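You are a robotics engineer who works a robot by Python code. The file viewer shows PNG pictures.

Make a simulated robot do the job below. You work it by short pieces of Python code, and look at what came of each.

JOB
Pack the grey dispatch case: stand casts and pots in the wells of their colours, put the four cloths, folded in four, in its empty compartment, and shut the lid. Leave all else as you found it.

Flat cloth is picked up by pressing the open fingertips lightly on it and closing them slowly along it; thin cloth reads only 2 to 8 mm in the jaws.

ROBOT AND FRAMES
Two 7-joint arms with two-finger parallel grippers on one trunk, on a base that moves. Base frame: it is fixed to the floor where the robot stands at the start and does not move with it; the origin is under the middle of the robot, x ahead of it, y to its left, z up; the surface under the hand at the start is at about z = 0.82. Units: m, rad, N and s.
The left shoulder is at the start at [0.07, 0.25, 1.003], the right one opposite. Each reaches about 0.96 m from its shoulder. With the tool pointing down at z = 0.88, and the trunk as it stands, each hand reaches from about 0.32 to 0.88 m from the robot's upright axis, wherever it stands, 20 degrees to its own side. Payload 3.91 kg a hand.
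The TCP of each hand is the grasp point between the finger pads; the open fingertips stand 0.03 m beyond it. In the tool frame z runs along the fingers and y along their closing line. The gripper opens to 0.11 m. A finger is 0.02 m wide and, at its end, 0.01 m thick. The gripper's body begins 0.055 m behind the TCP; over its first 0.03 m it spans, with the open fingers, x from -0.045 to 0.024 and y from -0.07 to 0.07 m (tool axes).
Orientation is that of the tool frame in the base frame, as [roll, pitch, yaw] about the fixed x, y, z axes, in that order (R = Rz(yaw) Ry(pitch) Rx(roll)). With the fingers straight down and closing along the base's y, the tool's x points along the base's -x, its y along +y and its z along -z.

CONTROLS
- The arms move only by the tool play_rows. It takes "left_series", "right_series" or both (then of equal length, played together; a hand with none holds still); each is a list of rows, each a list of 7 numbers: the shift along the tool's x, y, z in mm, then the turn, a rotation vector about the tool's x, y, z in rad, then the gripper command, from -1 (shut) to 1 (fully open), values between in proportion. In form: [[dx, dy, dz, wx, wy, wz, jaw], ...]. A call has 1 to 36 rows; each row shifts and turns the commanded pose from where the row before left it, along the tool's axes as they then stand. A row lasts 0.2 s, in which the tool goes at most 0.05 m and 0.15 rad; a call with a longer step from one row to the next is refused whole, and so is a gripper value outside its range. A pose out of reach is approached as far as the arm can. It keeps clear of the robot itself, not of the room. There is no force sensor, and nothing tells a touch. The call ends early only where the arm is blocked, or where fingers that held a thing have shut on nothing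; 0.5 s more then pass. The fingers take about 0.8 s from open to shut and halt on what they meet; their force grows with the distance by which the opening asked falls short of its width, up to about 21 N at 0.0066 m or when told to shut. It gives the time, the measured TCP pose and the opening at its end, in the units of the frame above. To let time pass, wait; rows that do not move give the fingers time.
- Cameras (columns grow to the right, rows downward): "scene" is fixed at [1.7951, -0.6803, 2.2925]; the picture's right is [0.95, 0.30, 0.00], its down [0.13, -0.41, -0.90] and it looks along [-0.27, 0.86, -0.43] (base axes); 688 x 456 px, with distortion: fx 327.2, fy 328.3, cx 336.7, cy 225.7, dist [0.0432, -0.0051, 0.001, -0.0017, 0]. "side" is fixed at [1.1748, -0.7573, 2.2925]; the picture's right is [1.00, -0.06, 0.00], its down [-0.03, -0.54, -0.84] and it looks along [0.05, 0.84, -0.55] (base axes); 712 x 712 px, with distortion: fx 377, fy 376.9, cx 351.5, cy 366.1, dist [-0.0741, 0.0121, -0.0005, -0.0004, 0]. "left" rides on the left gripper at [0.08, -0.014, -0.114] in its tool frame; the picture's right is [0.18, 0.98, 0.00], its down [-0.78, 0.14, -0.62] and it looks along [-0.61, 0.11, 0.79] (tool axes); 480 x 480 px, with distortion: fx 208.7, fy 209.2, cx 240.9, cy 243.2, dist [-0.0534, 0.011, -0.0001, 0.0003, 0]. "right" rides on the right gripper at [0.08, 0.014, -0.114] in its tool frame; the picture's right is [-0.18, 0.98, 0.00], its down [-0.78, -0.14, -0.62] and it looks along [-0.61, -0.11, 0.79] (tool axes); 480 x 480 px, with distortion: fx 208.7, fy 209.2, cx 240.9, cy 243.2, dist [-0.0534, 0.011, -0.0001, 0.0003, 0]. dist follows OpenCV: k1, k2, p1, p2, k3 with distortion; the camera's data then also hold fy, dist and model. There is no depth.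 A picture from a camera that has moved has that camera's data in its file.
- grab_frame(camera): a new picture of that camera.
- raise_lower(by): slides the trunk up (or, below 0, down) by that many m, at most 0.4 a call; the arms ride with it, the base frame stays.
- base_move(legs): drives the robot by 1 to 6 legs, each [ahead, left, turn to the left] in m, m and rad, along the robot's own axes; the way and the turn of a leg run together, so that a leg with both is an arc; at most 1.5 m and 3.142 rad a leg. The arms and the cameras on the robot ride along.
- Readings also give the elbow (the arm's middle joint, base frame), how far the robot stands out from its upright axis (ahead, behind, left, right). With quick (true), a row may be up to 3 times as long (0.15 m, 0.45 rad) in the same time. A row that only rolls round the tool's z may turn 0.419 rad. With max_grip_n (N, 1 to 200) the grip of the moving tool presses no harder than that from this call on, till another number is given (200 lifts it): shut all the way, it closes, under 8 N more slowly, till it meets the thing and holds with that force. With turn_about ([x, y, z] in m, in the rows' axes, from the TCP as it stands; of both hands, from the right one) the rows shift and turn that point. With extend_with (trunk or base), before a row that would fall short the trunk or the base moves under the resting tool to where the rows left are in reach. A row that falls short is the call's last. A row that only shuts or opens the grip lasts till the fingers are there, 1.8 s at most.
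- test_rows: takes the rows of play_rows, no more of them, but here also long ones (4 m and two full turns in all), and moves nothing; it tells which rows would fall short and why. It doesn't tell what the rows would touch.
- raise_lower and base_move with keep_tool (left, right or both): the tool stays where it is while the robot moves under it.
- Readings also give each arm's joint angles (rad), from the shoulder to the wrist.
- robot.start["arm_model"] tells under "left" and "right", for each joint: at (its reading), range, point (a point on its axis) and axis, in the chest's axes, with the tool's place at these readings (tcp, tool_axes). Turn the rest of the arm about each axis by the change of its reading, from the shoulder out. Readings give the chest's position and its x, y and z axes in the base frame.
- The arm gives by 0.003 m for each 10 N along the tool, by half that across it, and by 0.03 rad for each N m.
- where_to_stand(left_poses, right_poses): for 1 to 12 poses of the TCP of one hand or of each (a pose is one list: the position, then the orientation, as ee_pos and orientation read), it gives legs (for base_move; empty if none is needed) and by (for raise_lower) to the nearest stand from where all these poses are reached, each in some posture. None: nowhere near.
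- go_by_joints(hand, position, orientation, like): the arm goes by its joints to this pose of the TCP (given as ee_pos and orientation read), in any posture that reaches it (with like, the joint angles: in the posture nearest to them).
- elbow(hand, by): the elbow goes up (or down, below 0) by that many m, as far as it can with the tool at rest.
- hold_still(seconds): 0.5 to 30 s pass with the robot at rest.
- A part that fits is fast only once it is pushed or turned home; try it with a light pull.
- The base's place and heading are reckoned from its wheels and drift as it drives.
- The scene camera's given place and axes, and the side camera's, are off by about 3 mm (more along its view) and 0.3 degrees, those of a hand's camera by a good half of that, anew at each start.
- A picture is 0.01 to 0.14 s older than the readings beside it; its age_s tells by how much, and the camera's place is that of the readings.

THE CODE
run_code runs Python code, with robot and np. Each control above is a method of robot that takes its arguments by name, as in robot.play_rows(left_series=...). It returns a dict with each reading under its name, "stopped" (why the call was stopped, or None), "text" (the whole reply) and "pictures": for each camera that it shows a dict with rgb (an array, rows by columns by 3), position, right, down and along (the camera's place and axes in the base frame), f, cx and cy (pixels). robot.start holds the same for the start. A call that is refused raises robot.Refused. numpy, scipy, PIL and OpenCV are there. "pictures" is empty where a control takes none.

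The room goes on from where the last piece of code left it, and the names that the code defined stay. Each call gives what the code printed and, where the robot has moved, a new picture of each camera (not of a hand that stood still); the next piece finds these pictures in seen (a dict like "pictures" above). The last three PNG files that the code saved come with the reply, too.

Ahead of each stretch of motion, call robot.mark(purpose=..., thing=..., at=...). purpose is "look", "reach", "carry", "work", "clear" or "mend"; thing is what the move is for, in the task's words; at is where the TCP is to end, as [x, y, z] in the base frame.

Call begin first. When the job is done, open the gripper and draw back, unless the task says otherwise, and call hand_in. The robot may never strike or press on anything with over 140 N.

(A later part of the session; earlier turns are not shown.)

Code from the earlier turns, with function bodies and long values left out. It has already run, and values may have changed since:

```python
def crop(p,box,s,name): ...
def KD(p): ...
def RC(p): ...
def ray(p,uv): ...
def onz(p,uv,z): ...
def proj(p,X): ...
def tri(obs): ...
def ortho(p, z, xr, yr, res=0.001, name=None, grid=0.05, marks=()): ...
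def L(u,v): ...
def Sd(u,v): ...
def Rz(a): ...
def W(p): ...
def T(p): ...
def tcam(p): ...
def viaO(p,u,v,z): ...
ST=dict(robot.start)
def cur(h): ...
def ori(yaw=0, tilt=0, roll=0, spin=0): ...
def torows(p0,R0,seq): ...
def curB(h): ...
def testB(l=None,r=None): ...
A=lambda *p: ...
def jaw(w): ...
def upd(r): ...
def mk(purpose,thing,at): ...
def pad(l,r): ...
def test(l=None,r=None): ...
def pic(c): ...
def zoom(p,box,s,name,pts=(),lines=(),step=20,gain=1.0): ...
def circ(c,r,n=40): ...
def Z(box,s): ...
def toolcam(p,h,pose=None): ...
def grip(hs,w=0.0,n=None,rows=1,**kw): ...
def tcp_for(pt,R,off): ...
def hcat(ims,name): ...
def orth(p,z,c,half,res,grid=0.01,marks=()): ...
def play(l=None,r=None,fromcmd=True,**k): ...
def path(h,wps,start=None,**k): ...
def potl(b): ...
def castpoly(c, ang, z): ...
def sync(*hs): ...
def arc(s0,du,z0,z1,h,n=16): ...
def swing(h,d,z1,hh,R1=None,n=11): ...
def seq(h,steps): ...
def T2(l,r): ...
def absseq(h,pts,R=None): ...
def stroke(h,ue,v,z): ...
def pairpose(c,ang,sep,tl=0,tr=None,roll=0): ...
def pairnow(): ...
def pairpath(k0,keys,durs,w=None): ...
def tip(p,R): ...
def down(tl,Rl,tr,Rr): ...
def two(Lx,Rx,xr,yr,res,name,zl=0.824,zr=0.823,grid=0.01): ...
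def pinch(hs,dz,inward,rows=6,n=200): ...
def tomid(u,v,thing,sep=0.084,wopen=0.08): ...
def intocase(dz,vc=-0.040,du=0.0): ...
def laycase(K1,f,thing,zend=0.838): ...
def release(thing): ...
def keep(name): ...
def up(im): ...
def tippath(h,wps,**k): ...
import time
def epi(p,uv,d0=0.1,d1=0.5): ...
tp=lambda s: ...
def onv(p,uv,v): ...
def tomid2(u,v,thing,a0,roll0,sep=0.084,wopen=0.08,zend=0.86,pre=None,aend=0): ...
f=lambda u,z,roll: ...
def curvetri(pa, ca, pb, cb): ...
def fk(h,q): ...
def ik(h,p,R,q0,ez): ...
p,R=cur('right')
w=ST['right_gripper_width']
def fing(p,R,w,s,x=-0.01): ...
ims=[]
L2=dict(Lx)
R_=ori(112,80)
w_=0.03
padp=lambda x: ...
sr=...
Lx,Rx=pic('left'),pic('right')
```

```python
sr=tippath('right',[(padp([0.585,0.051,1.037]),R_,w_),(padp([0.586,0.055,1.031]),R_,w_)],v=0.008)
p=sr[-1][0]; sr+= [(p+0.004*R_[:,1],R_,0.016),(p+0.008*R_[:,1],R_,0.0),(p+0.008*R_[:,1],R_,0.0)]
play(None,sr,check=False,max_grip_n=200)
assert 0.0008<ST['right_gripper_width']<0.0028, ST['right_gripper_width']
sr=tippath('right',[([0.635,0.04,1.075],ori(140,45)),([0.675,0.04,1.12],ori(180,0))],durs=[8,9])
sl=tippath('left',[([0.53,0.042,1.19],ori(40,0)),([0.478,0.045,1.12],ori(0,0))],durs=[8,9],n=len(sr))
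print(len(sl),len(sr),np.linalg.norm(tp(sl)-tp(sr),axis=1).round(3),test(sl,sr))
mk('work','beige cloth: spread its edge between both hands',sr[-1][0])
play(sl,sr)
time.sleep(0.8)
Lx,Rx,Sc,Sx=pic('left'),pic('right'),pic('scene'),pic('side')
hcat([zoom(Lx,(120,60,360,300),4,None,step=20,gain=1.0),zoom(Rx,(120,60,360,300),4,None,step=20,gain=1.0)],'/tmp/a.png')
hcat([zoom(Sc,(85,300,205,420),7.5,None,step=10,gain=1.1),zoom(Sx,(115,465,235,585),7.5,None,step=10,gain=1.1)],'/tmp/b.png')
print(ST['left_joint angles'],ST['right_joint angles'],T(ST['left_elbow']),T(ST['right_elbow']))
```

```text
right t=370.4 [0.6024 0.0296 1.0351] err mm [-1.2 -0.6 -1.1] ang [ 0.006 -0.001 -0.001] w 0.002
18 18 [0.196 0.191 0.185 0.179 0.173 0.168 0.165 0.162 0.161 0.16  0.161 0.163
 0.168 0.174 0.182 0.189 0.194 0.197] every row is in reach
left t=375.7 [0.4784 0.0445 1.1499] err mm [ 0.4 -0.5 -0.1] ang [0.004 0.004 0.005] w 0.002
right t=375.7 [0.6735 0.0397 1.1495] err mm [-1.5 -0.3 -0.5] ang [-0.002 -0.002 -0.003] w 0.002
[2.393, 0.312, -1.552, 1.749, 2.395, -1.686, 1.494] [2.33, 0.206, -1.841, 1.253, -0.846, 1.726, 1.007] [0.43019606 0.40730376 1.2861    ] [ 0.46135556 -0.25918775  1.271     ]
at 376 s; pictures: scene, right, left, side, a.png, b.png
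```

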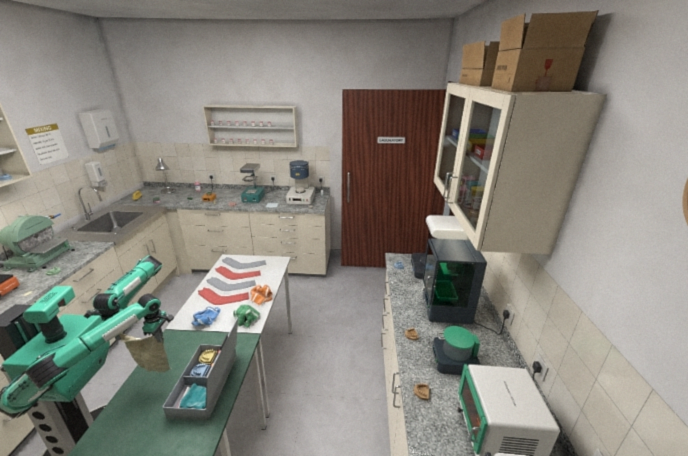

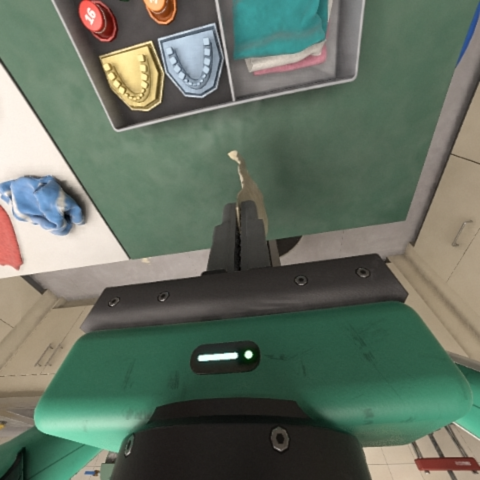

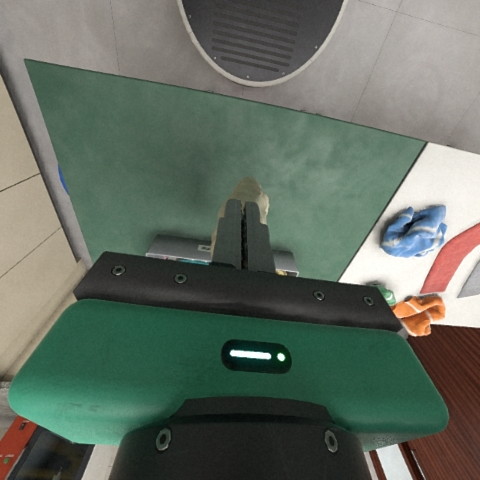

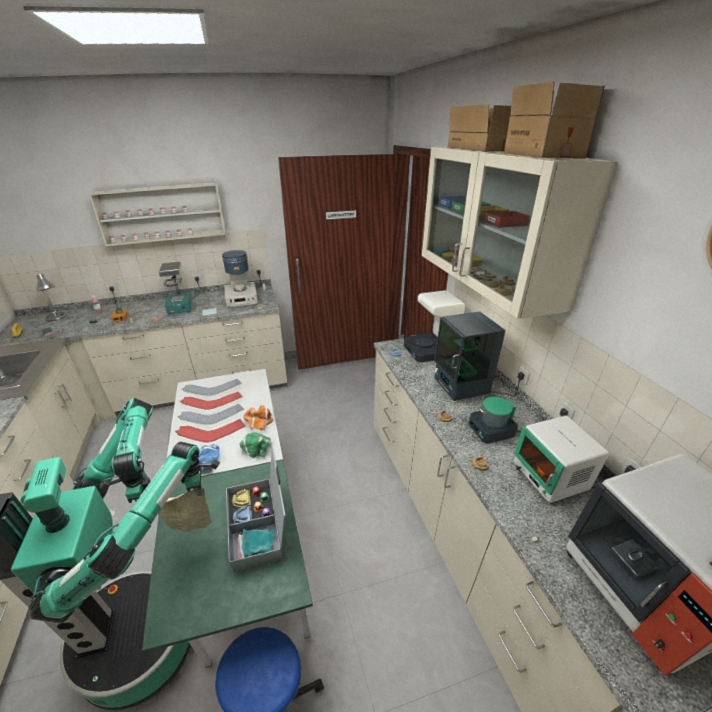

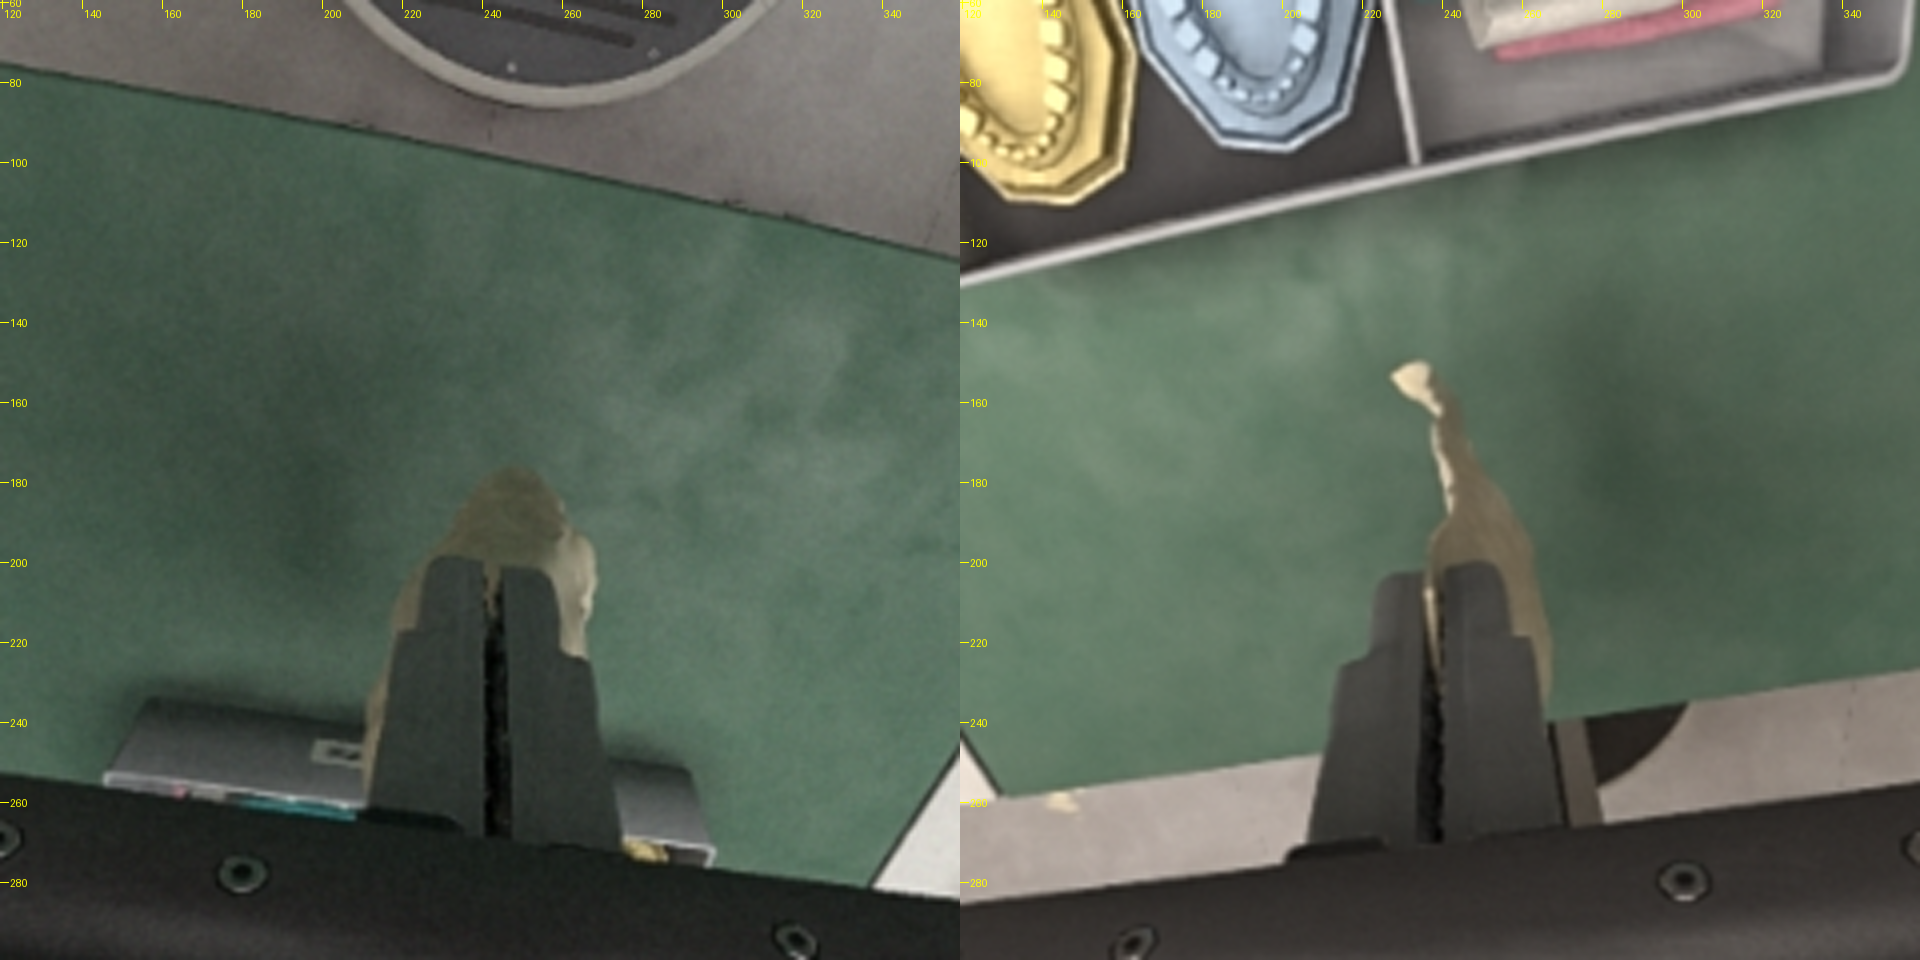

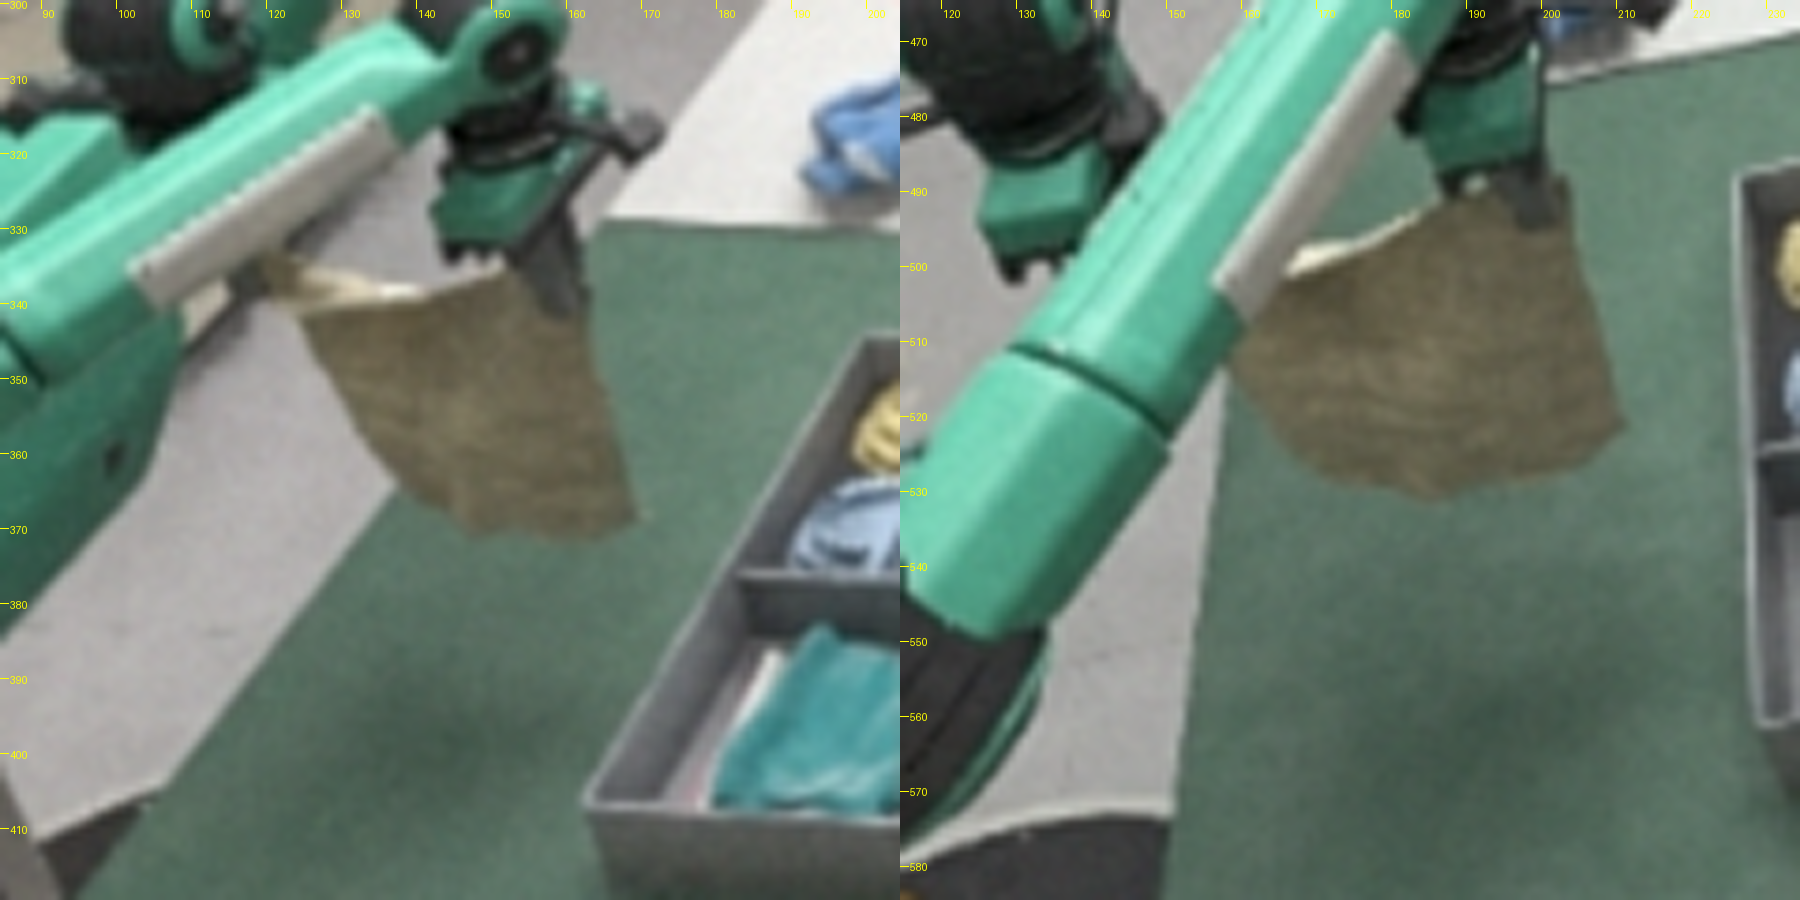

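```python
sl=tippath('left',[([0.505,0.045,1.085],ori(0,0))],durs=[6])
sr=tippath('right',[([0.652,0.04,1.228],ori(180,0))],durs=[6],n=len(sl))
print(len(sl),len(sr),np.linalg.norm(tp(sl)-tp(sr),axis=1).round(3))
def bounce(s,ds):
    p,R,w=s[-1]; return s+[(p+np.array(d),R,w) for d in ds]
ds=[(0,0,0.04),(0,0,0.04),(0,0,-0.02),(0,0,0.04),(0,0,-0.02),(0,0,0.0)]
print(test(sl,sr))
mk('work','beige cloth: shake the folded corner open',sr[-1][0])
play(bounce(sl,ds),bounce(sr,ds),check=False,quick=True)
time.sleep(1.0)
Lx,Rx,Sc,Sx=pic('left'),pic('right'),pic('scene'),pic('side')
hcat([zoom(Lx,(120,60,360,300),4,None,step=20,gain=1.0),zoom(Rx,(120,60,360,300),4,None,step=20,gain=1.0)],'/tmp/a.png')
hcat([zoom(Sc,(85,290,205,410),7.5,None,step=10,gain=1.1),zoom(Sx,(115,455,235,575),7.5,None,step=10,gain=1.1)],'/tmp/b.png')
```

```text
6 6 [0.192 0.187 0.187 0.192 0.2   0.205]
every row is in reach
left t=379.3 [0.5047 0.0453 1.1171] err mm [-0.3  0.3  2.1] ang [-0.    -0.012  0.001] w 0.002
right t=379.3 [0.6471 0.04   1.256 ] err mm [-4.9 -0.  -2. ] ang [-0.004 -0.004 -0.001] w 0.002
at 381 s; pictures: scene, right, left, side, a.png, b.png
```

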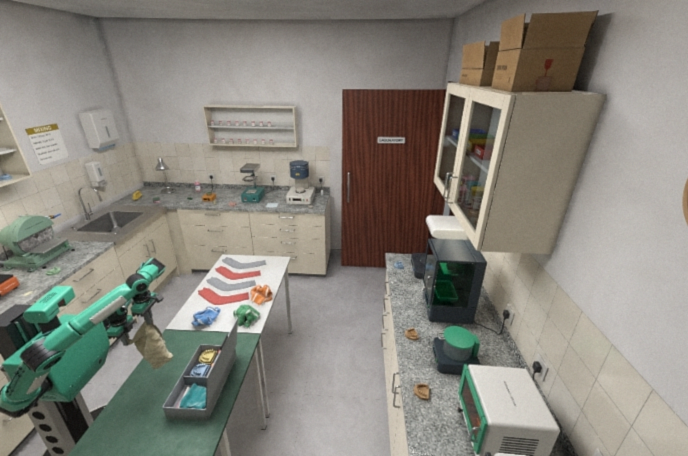

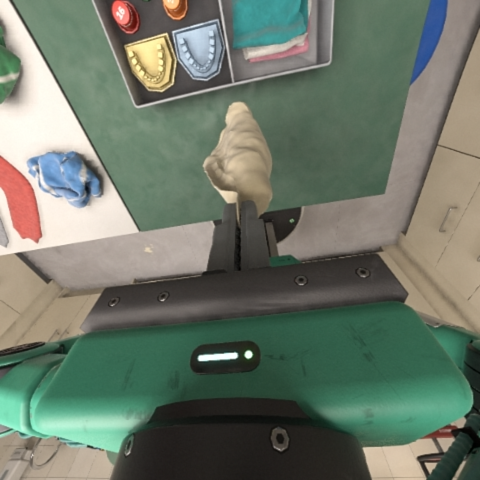

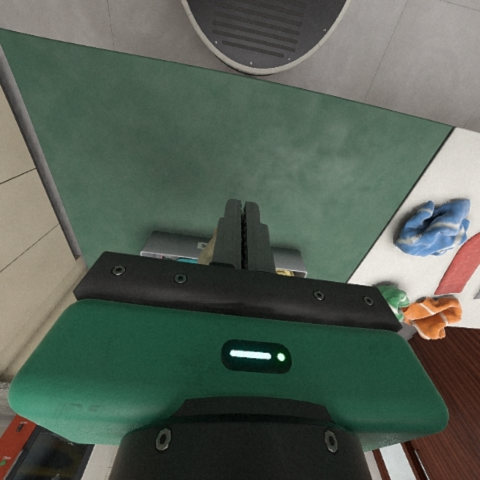

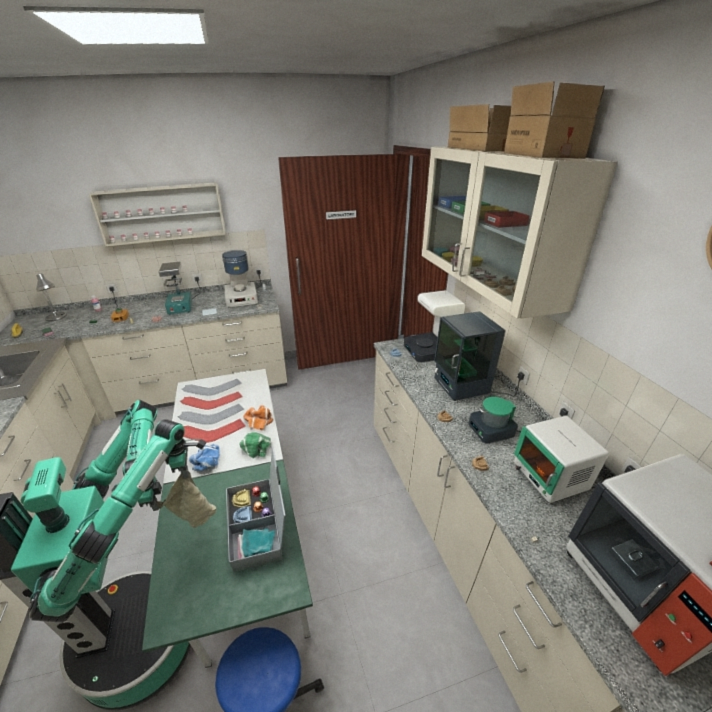

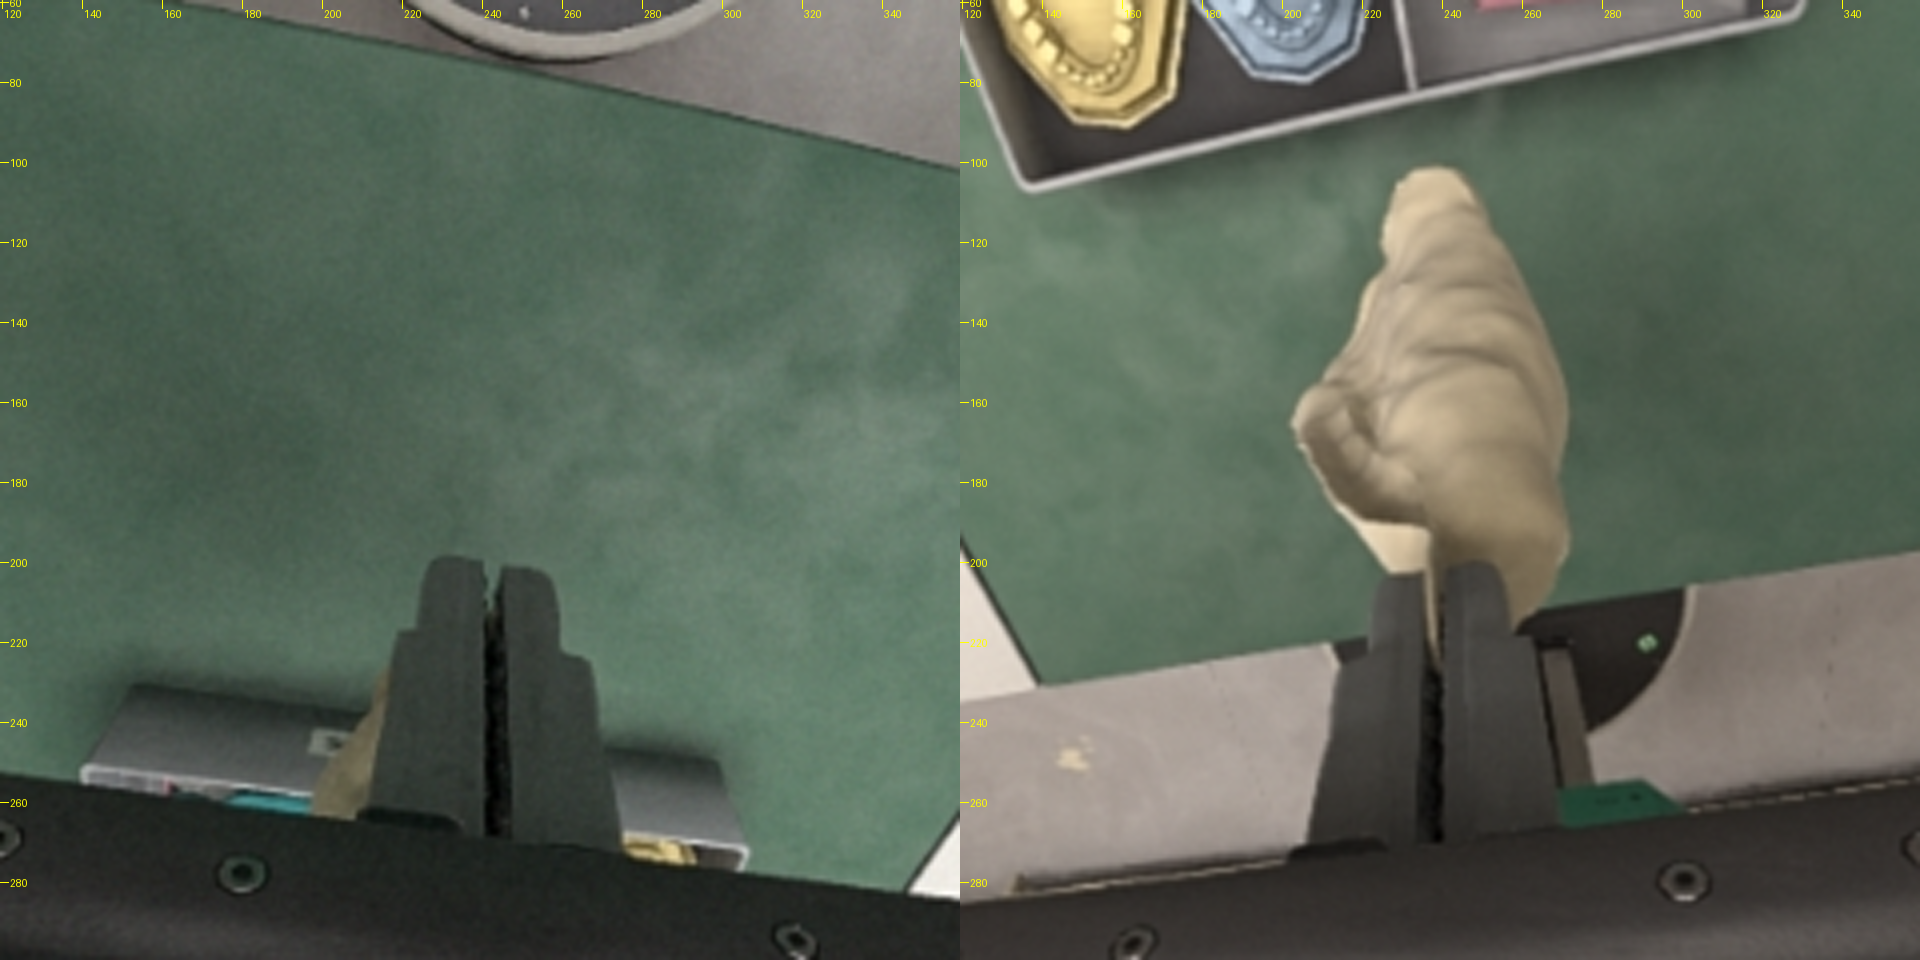

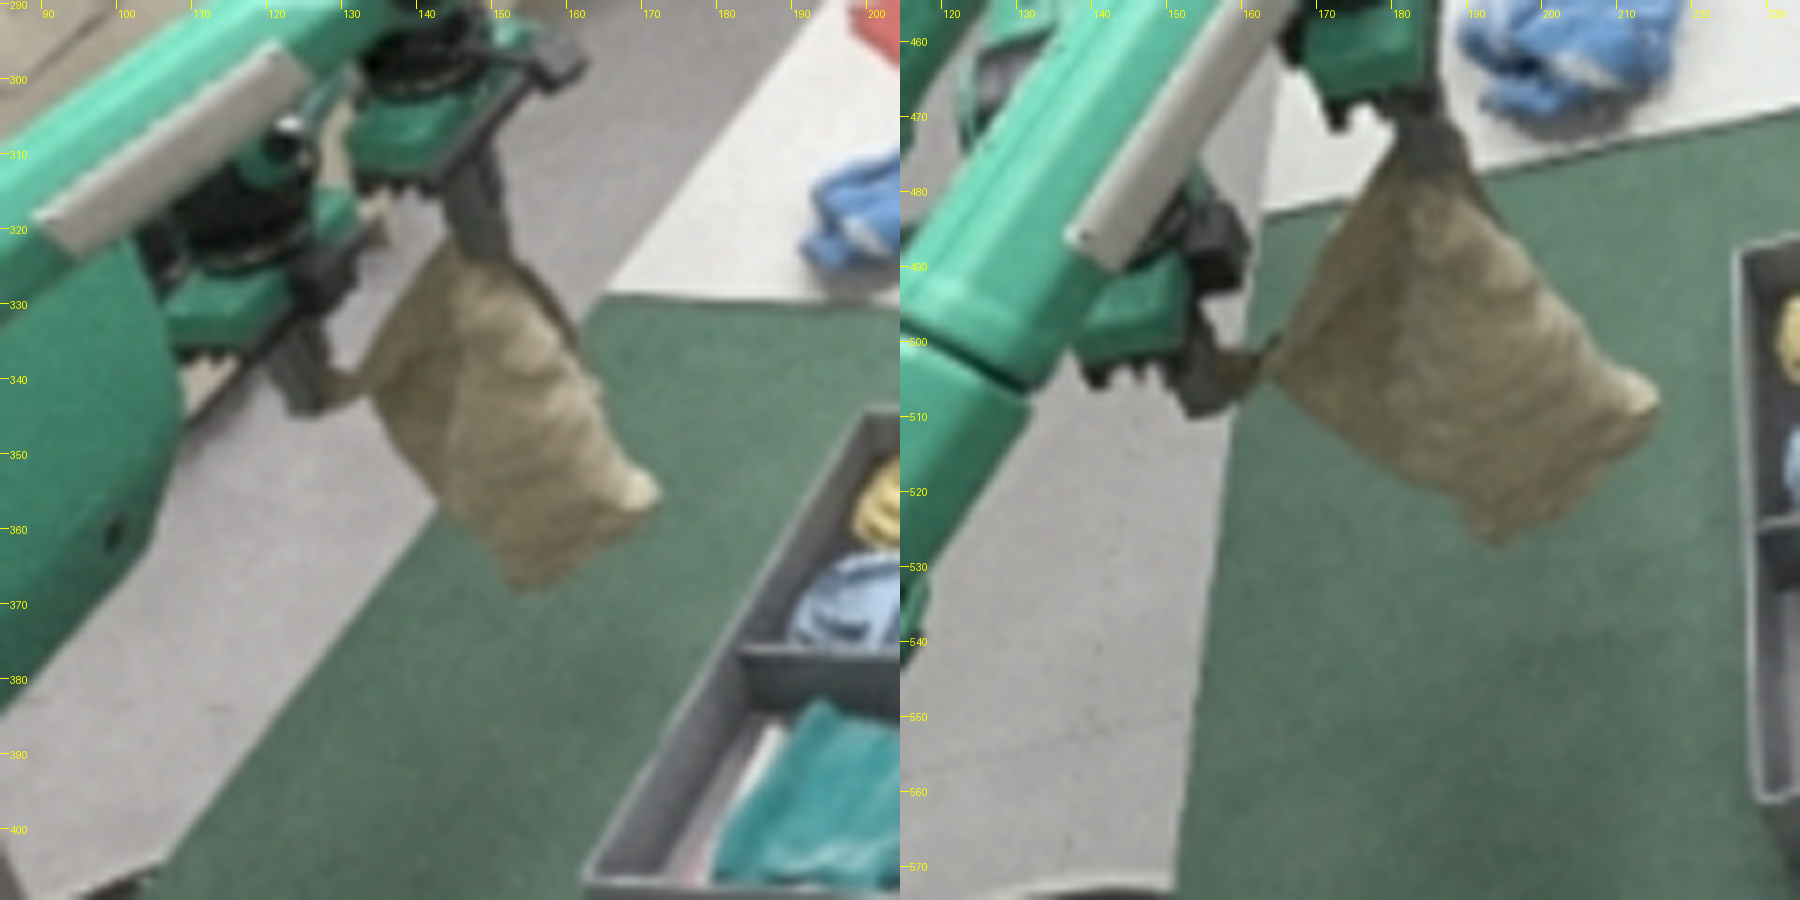

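```python
print('low',tri([(Sc,(155,369)),(Sx,(194,527.5))]),onv(Sc,(155,369),0.04),onv(Sx,(194,527.5),0.04))
print('far',tri([(Sc,(172.5,355)),(Sx,(215.5,508)),(Rx,(238,101))]))
print('neck',tri([(Sc,(132,341)),(Sx,(163,503.5))]),onv(Sc,(132,341),0.04),onv(Sx,(163,503.5),0.04))
hcat([zoom(Sc,(112,322,152,362),22,None,step=5,gain=1.5),zoom(Sx,(143,485,183,525),22,None,step=5,gain=1.5)],'/tmp/b.png')
```

```text
low (array([0.61339301, 0.02924101, 0.94413273]), [array([-0.6,  1.5]), array([ 0. , -1.8])]) [0.60950503 0.04       0.94181813] [0.60692803 0.04       0.91862137]
far (array([0.71464382, 0.03309623, 1.03405233]), [array([-1.2,  2.3]), array([-0.6, -2.3]), array([-1.5, -2.6])])
neck (array([0.54064633, 0.0341104 , 1.11654688]), [array([-0.6,  1.5]), array([ 0. , -1.9])]) [0.5406858  0.04       1.12011406] [0.53529687 0.04       1.09956935]
at 381 s; pictures: b.png
```

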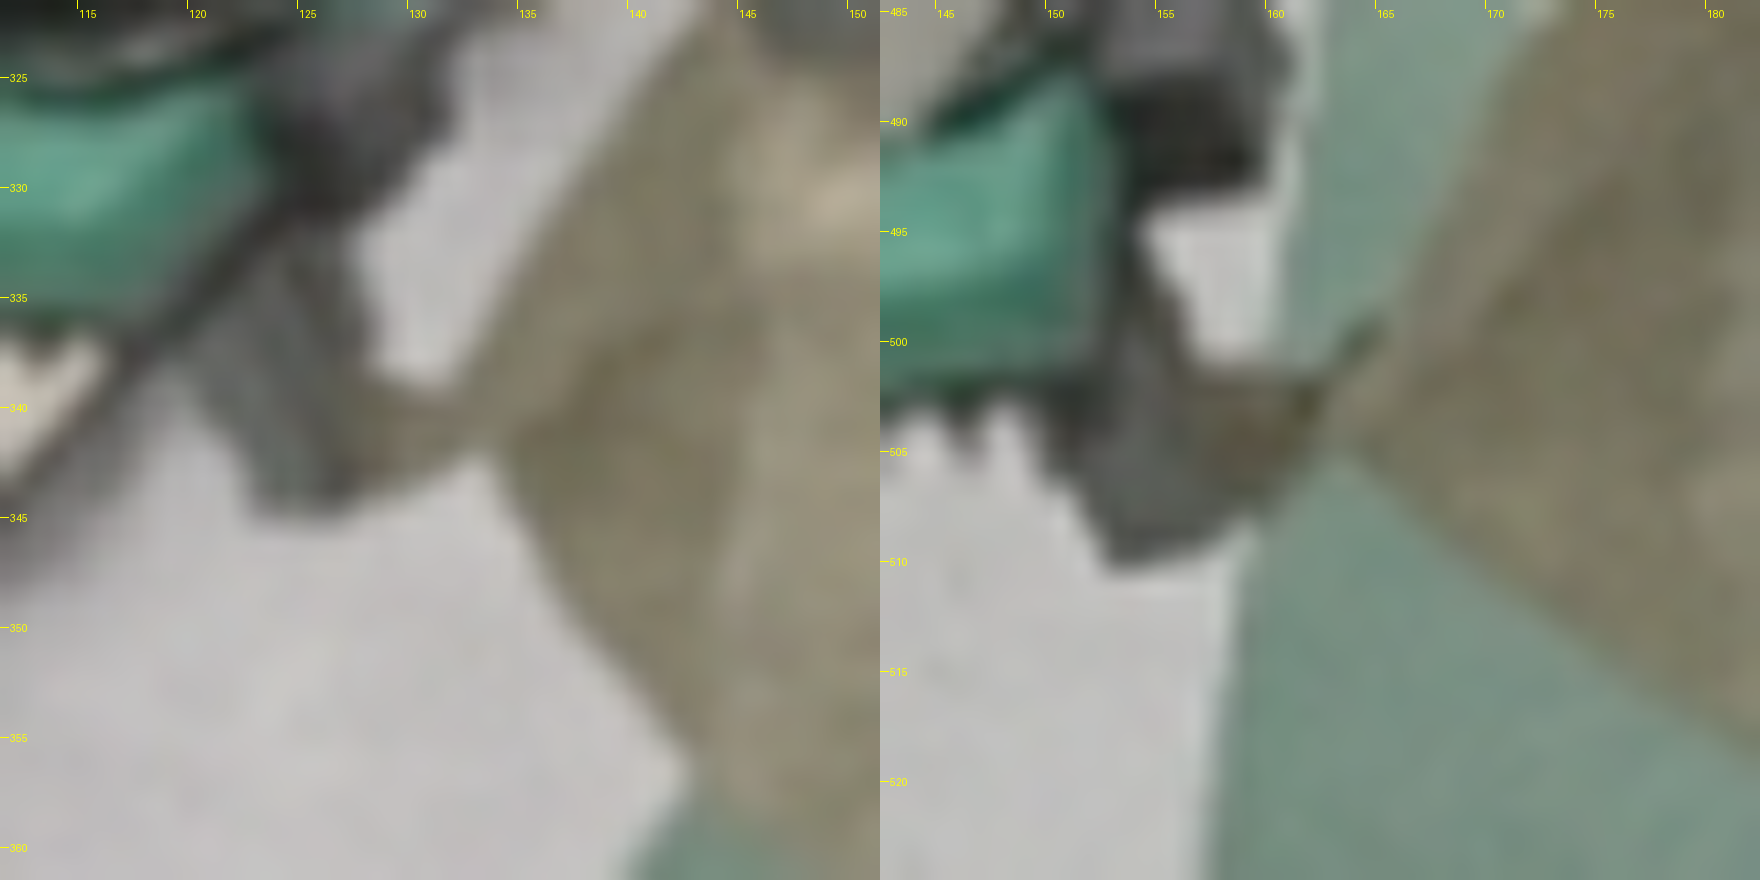

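```python
sl=tippath('left',[([0.487,0.0,1.095],ori(42,-8)),([0.472,-0.085,1.105],ori(78,-16))],durs=[6,7])
sr=tippath('right',[([0.668,0.0,1.175],ori(180,0)),([0.679,-0.085,1.105],ori(180,0))],durs=[6,7],n=len(sl))
print(len(sl),len(sr),np.linalg.norm(tp(sl)-tp(sr),axis=1).round(3),test(sl,sr))
mk('work','beige cloth: level its edge',sr[-1][0])
play(sl,sr)
time.sleep(1.0)
Lx,Rx,Sc,Sx=pic('left'),pic('right'),pic('scene'),pic('side')
hcat([zoom(Lx,(120,60,360,300),4,None,step=20,gain=1.0),zoom(Rx,(120,60,360,300),4,None,step=20,gain=1.0)],'/tmp/a.png')
hcat([zoom(Sc,(70,315,190,435),7.5,None,step=10,gain=1.1),zoom(Sx,(115,485,235,605),7.5,None,step=10,gain=1.1)],'/tmp/b.png')
print(ST['left_joint angles'],ST['right_joint angles'],T(ST['left_elbow']),T(ST['right_elbow']))
```

```text
14 14 [0.204 0.202 0.2   0.198 0.198 0.197 0.197 0.197 0.198 0.199 0.201 0.203
 0.205 0.206] every row is in reach
left t=383.8 [ 0.4754 -0.0783  1.1335] err mm [ 1.7 -1.4 -0.3] ang [-0.001 -0.007  0.004] w 0.0021
right t=383.8 [ 0.6768 -0.0866  1.1332] err mm [-2.2 -1.6 -1.8] ang [ 0.     0.002 -0.001] w 0.002
[2.512, 0.134, -1.74, 1.653, 2.597, -1.25, 2.745] [2.389, 0.457, -1.962, 1.433, -0.866, 1.698, 0.878] [0.4056769  0.33702708 1.3232    ] [ 0.42728436 -0.35691581  1.2659    ]
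at 385 s; pictures: scene, right, left, side, a.png, b.png
```

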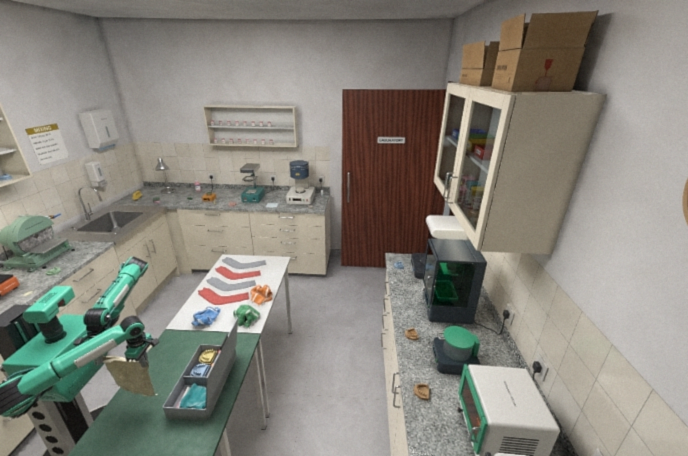

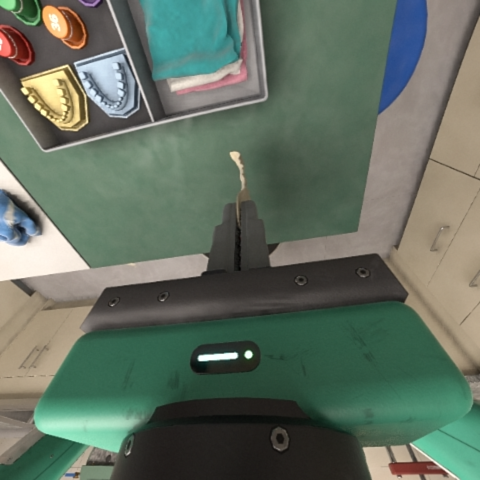

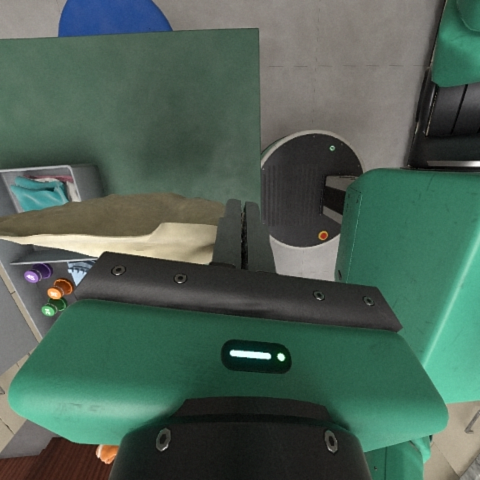

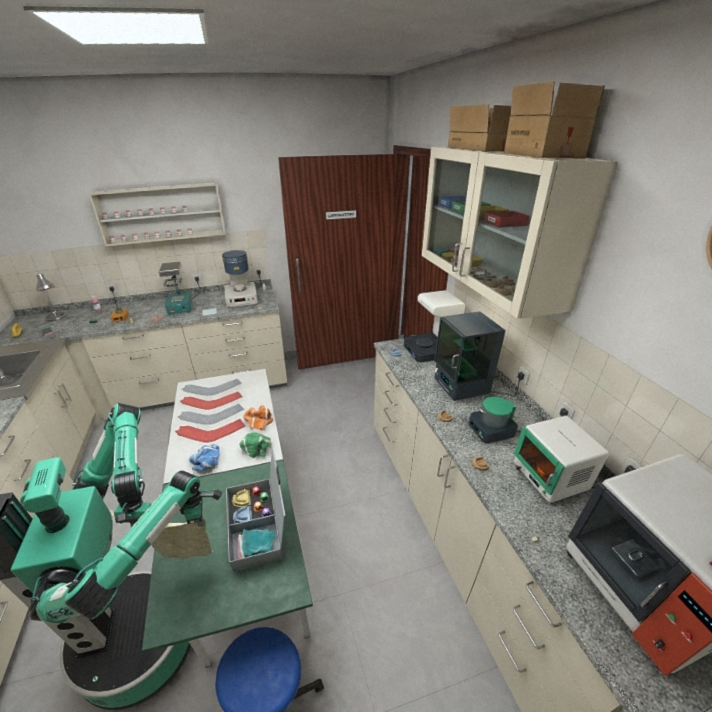

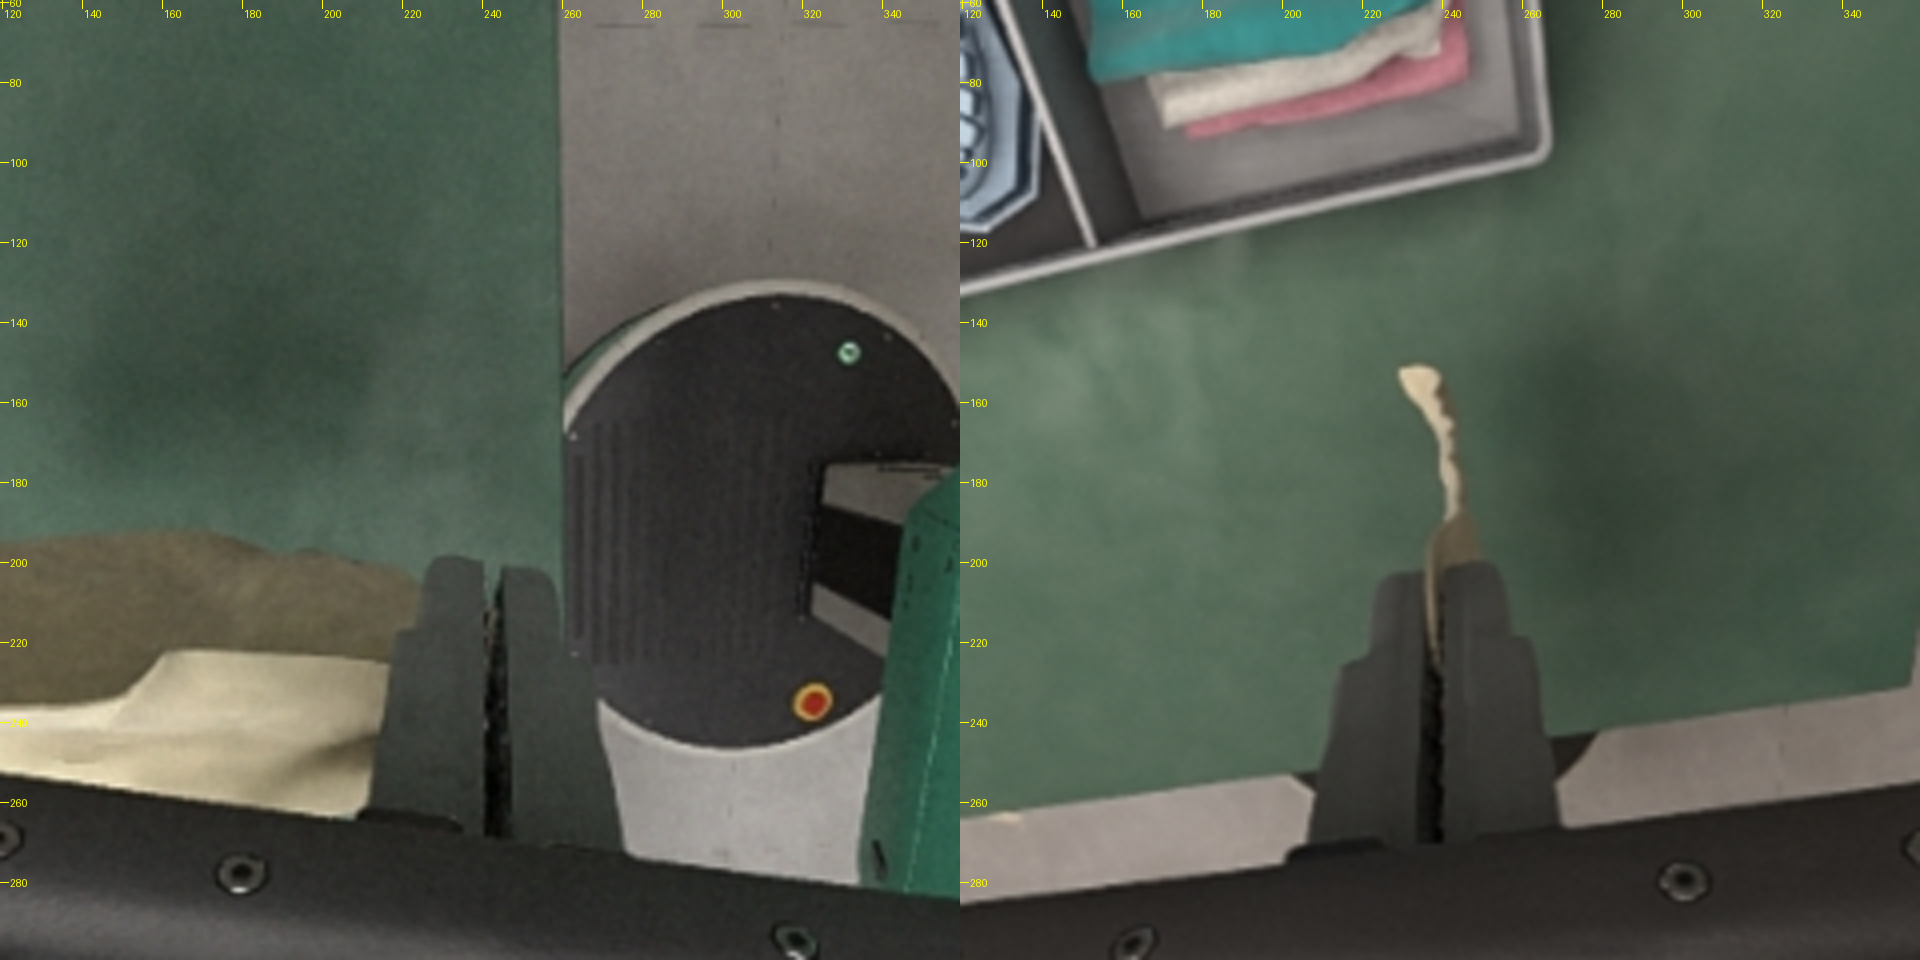

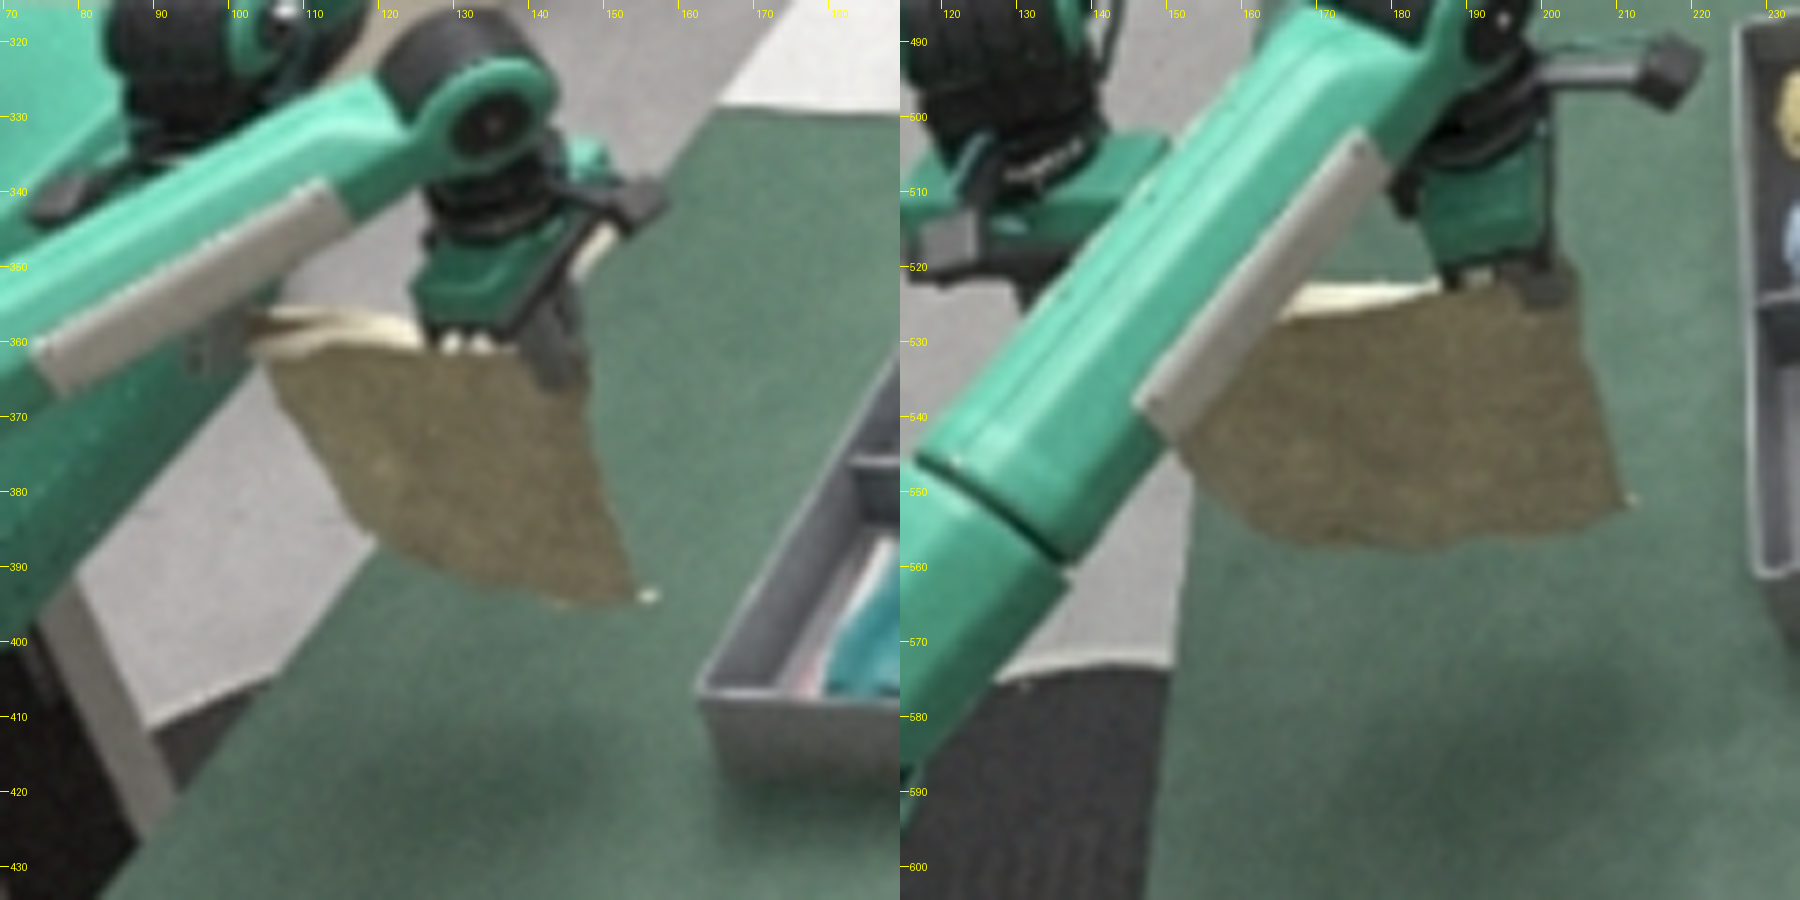

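```python
zoom(Lx,(0,170,280,290),6.5,'/tmp/a.png',step=20,gain=0.9)
hcat([zoom(Sc,(90,345,160,405),13,None,step=10,gain=1.4),zoom(Sx,(145,510,215,570),13,None,step=10,gain=1.4)],'/tmp/b.png')
for q in [(104,361),(110,371),(116,383),(122,388),(130,392),(142,394),(154,394.5),(148,358)]: print(q,onv(Sc,q,-0.088).round(3))
for q in [(152,545),(157,551),(163,556),(168,557),(183,558),(200,556),(211.5,552.5),(204.5,520)]: print(q,onv(Sx,q,-0.088).round(3))
```

```text
(104, 361) [ 0.507 -0.088  1.133]
(110, 371) [ 0.516 -0.088  1.073]
(116, 383) [ 0.522 -0.088  0.998]
(122, 388) [ 0.541 -0.088  0.967]
(130, 392) [ 0.571 -0.088  0.943]
(142, 394) [ 0.625 -0.088  0.934]
(154, 394.5) [ 0.681 -0.088  0.934]
(148, 358) [ 0.708 -0.088  1.162]
(152, 545) [ 0.493 -0.088  1.039]
(157, 551) [ 0.498 -0.088  0.998]
(163, 556) [ 0.509 -0.088  0.96 ]
(168, 557) [ 0.523 -0.088  0.947]
(183, 558) [ 0.571 -0.088  0.919]
(200, 556) [ 0.632 -0.088  0.907]
(211.5, 552.5) [ 0.676 -0.088  0.913]
(204.5, 520) [ 0.695 -0.088  1.116]
at 385 s; pictures: a.png, b.png
```

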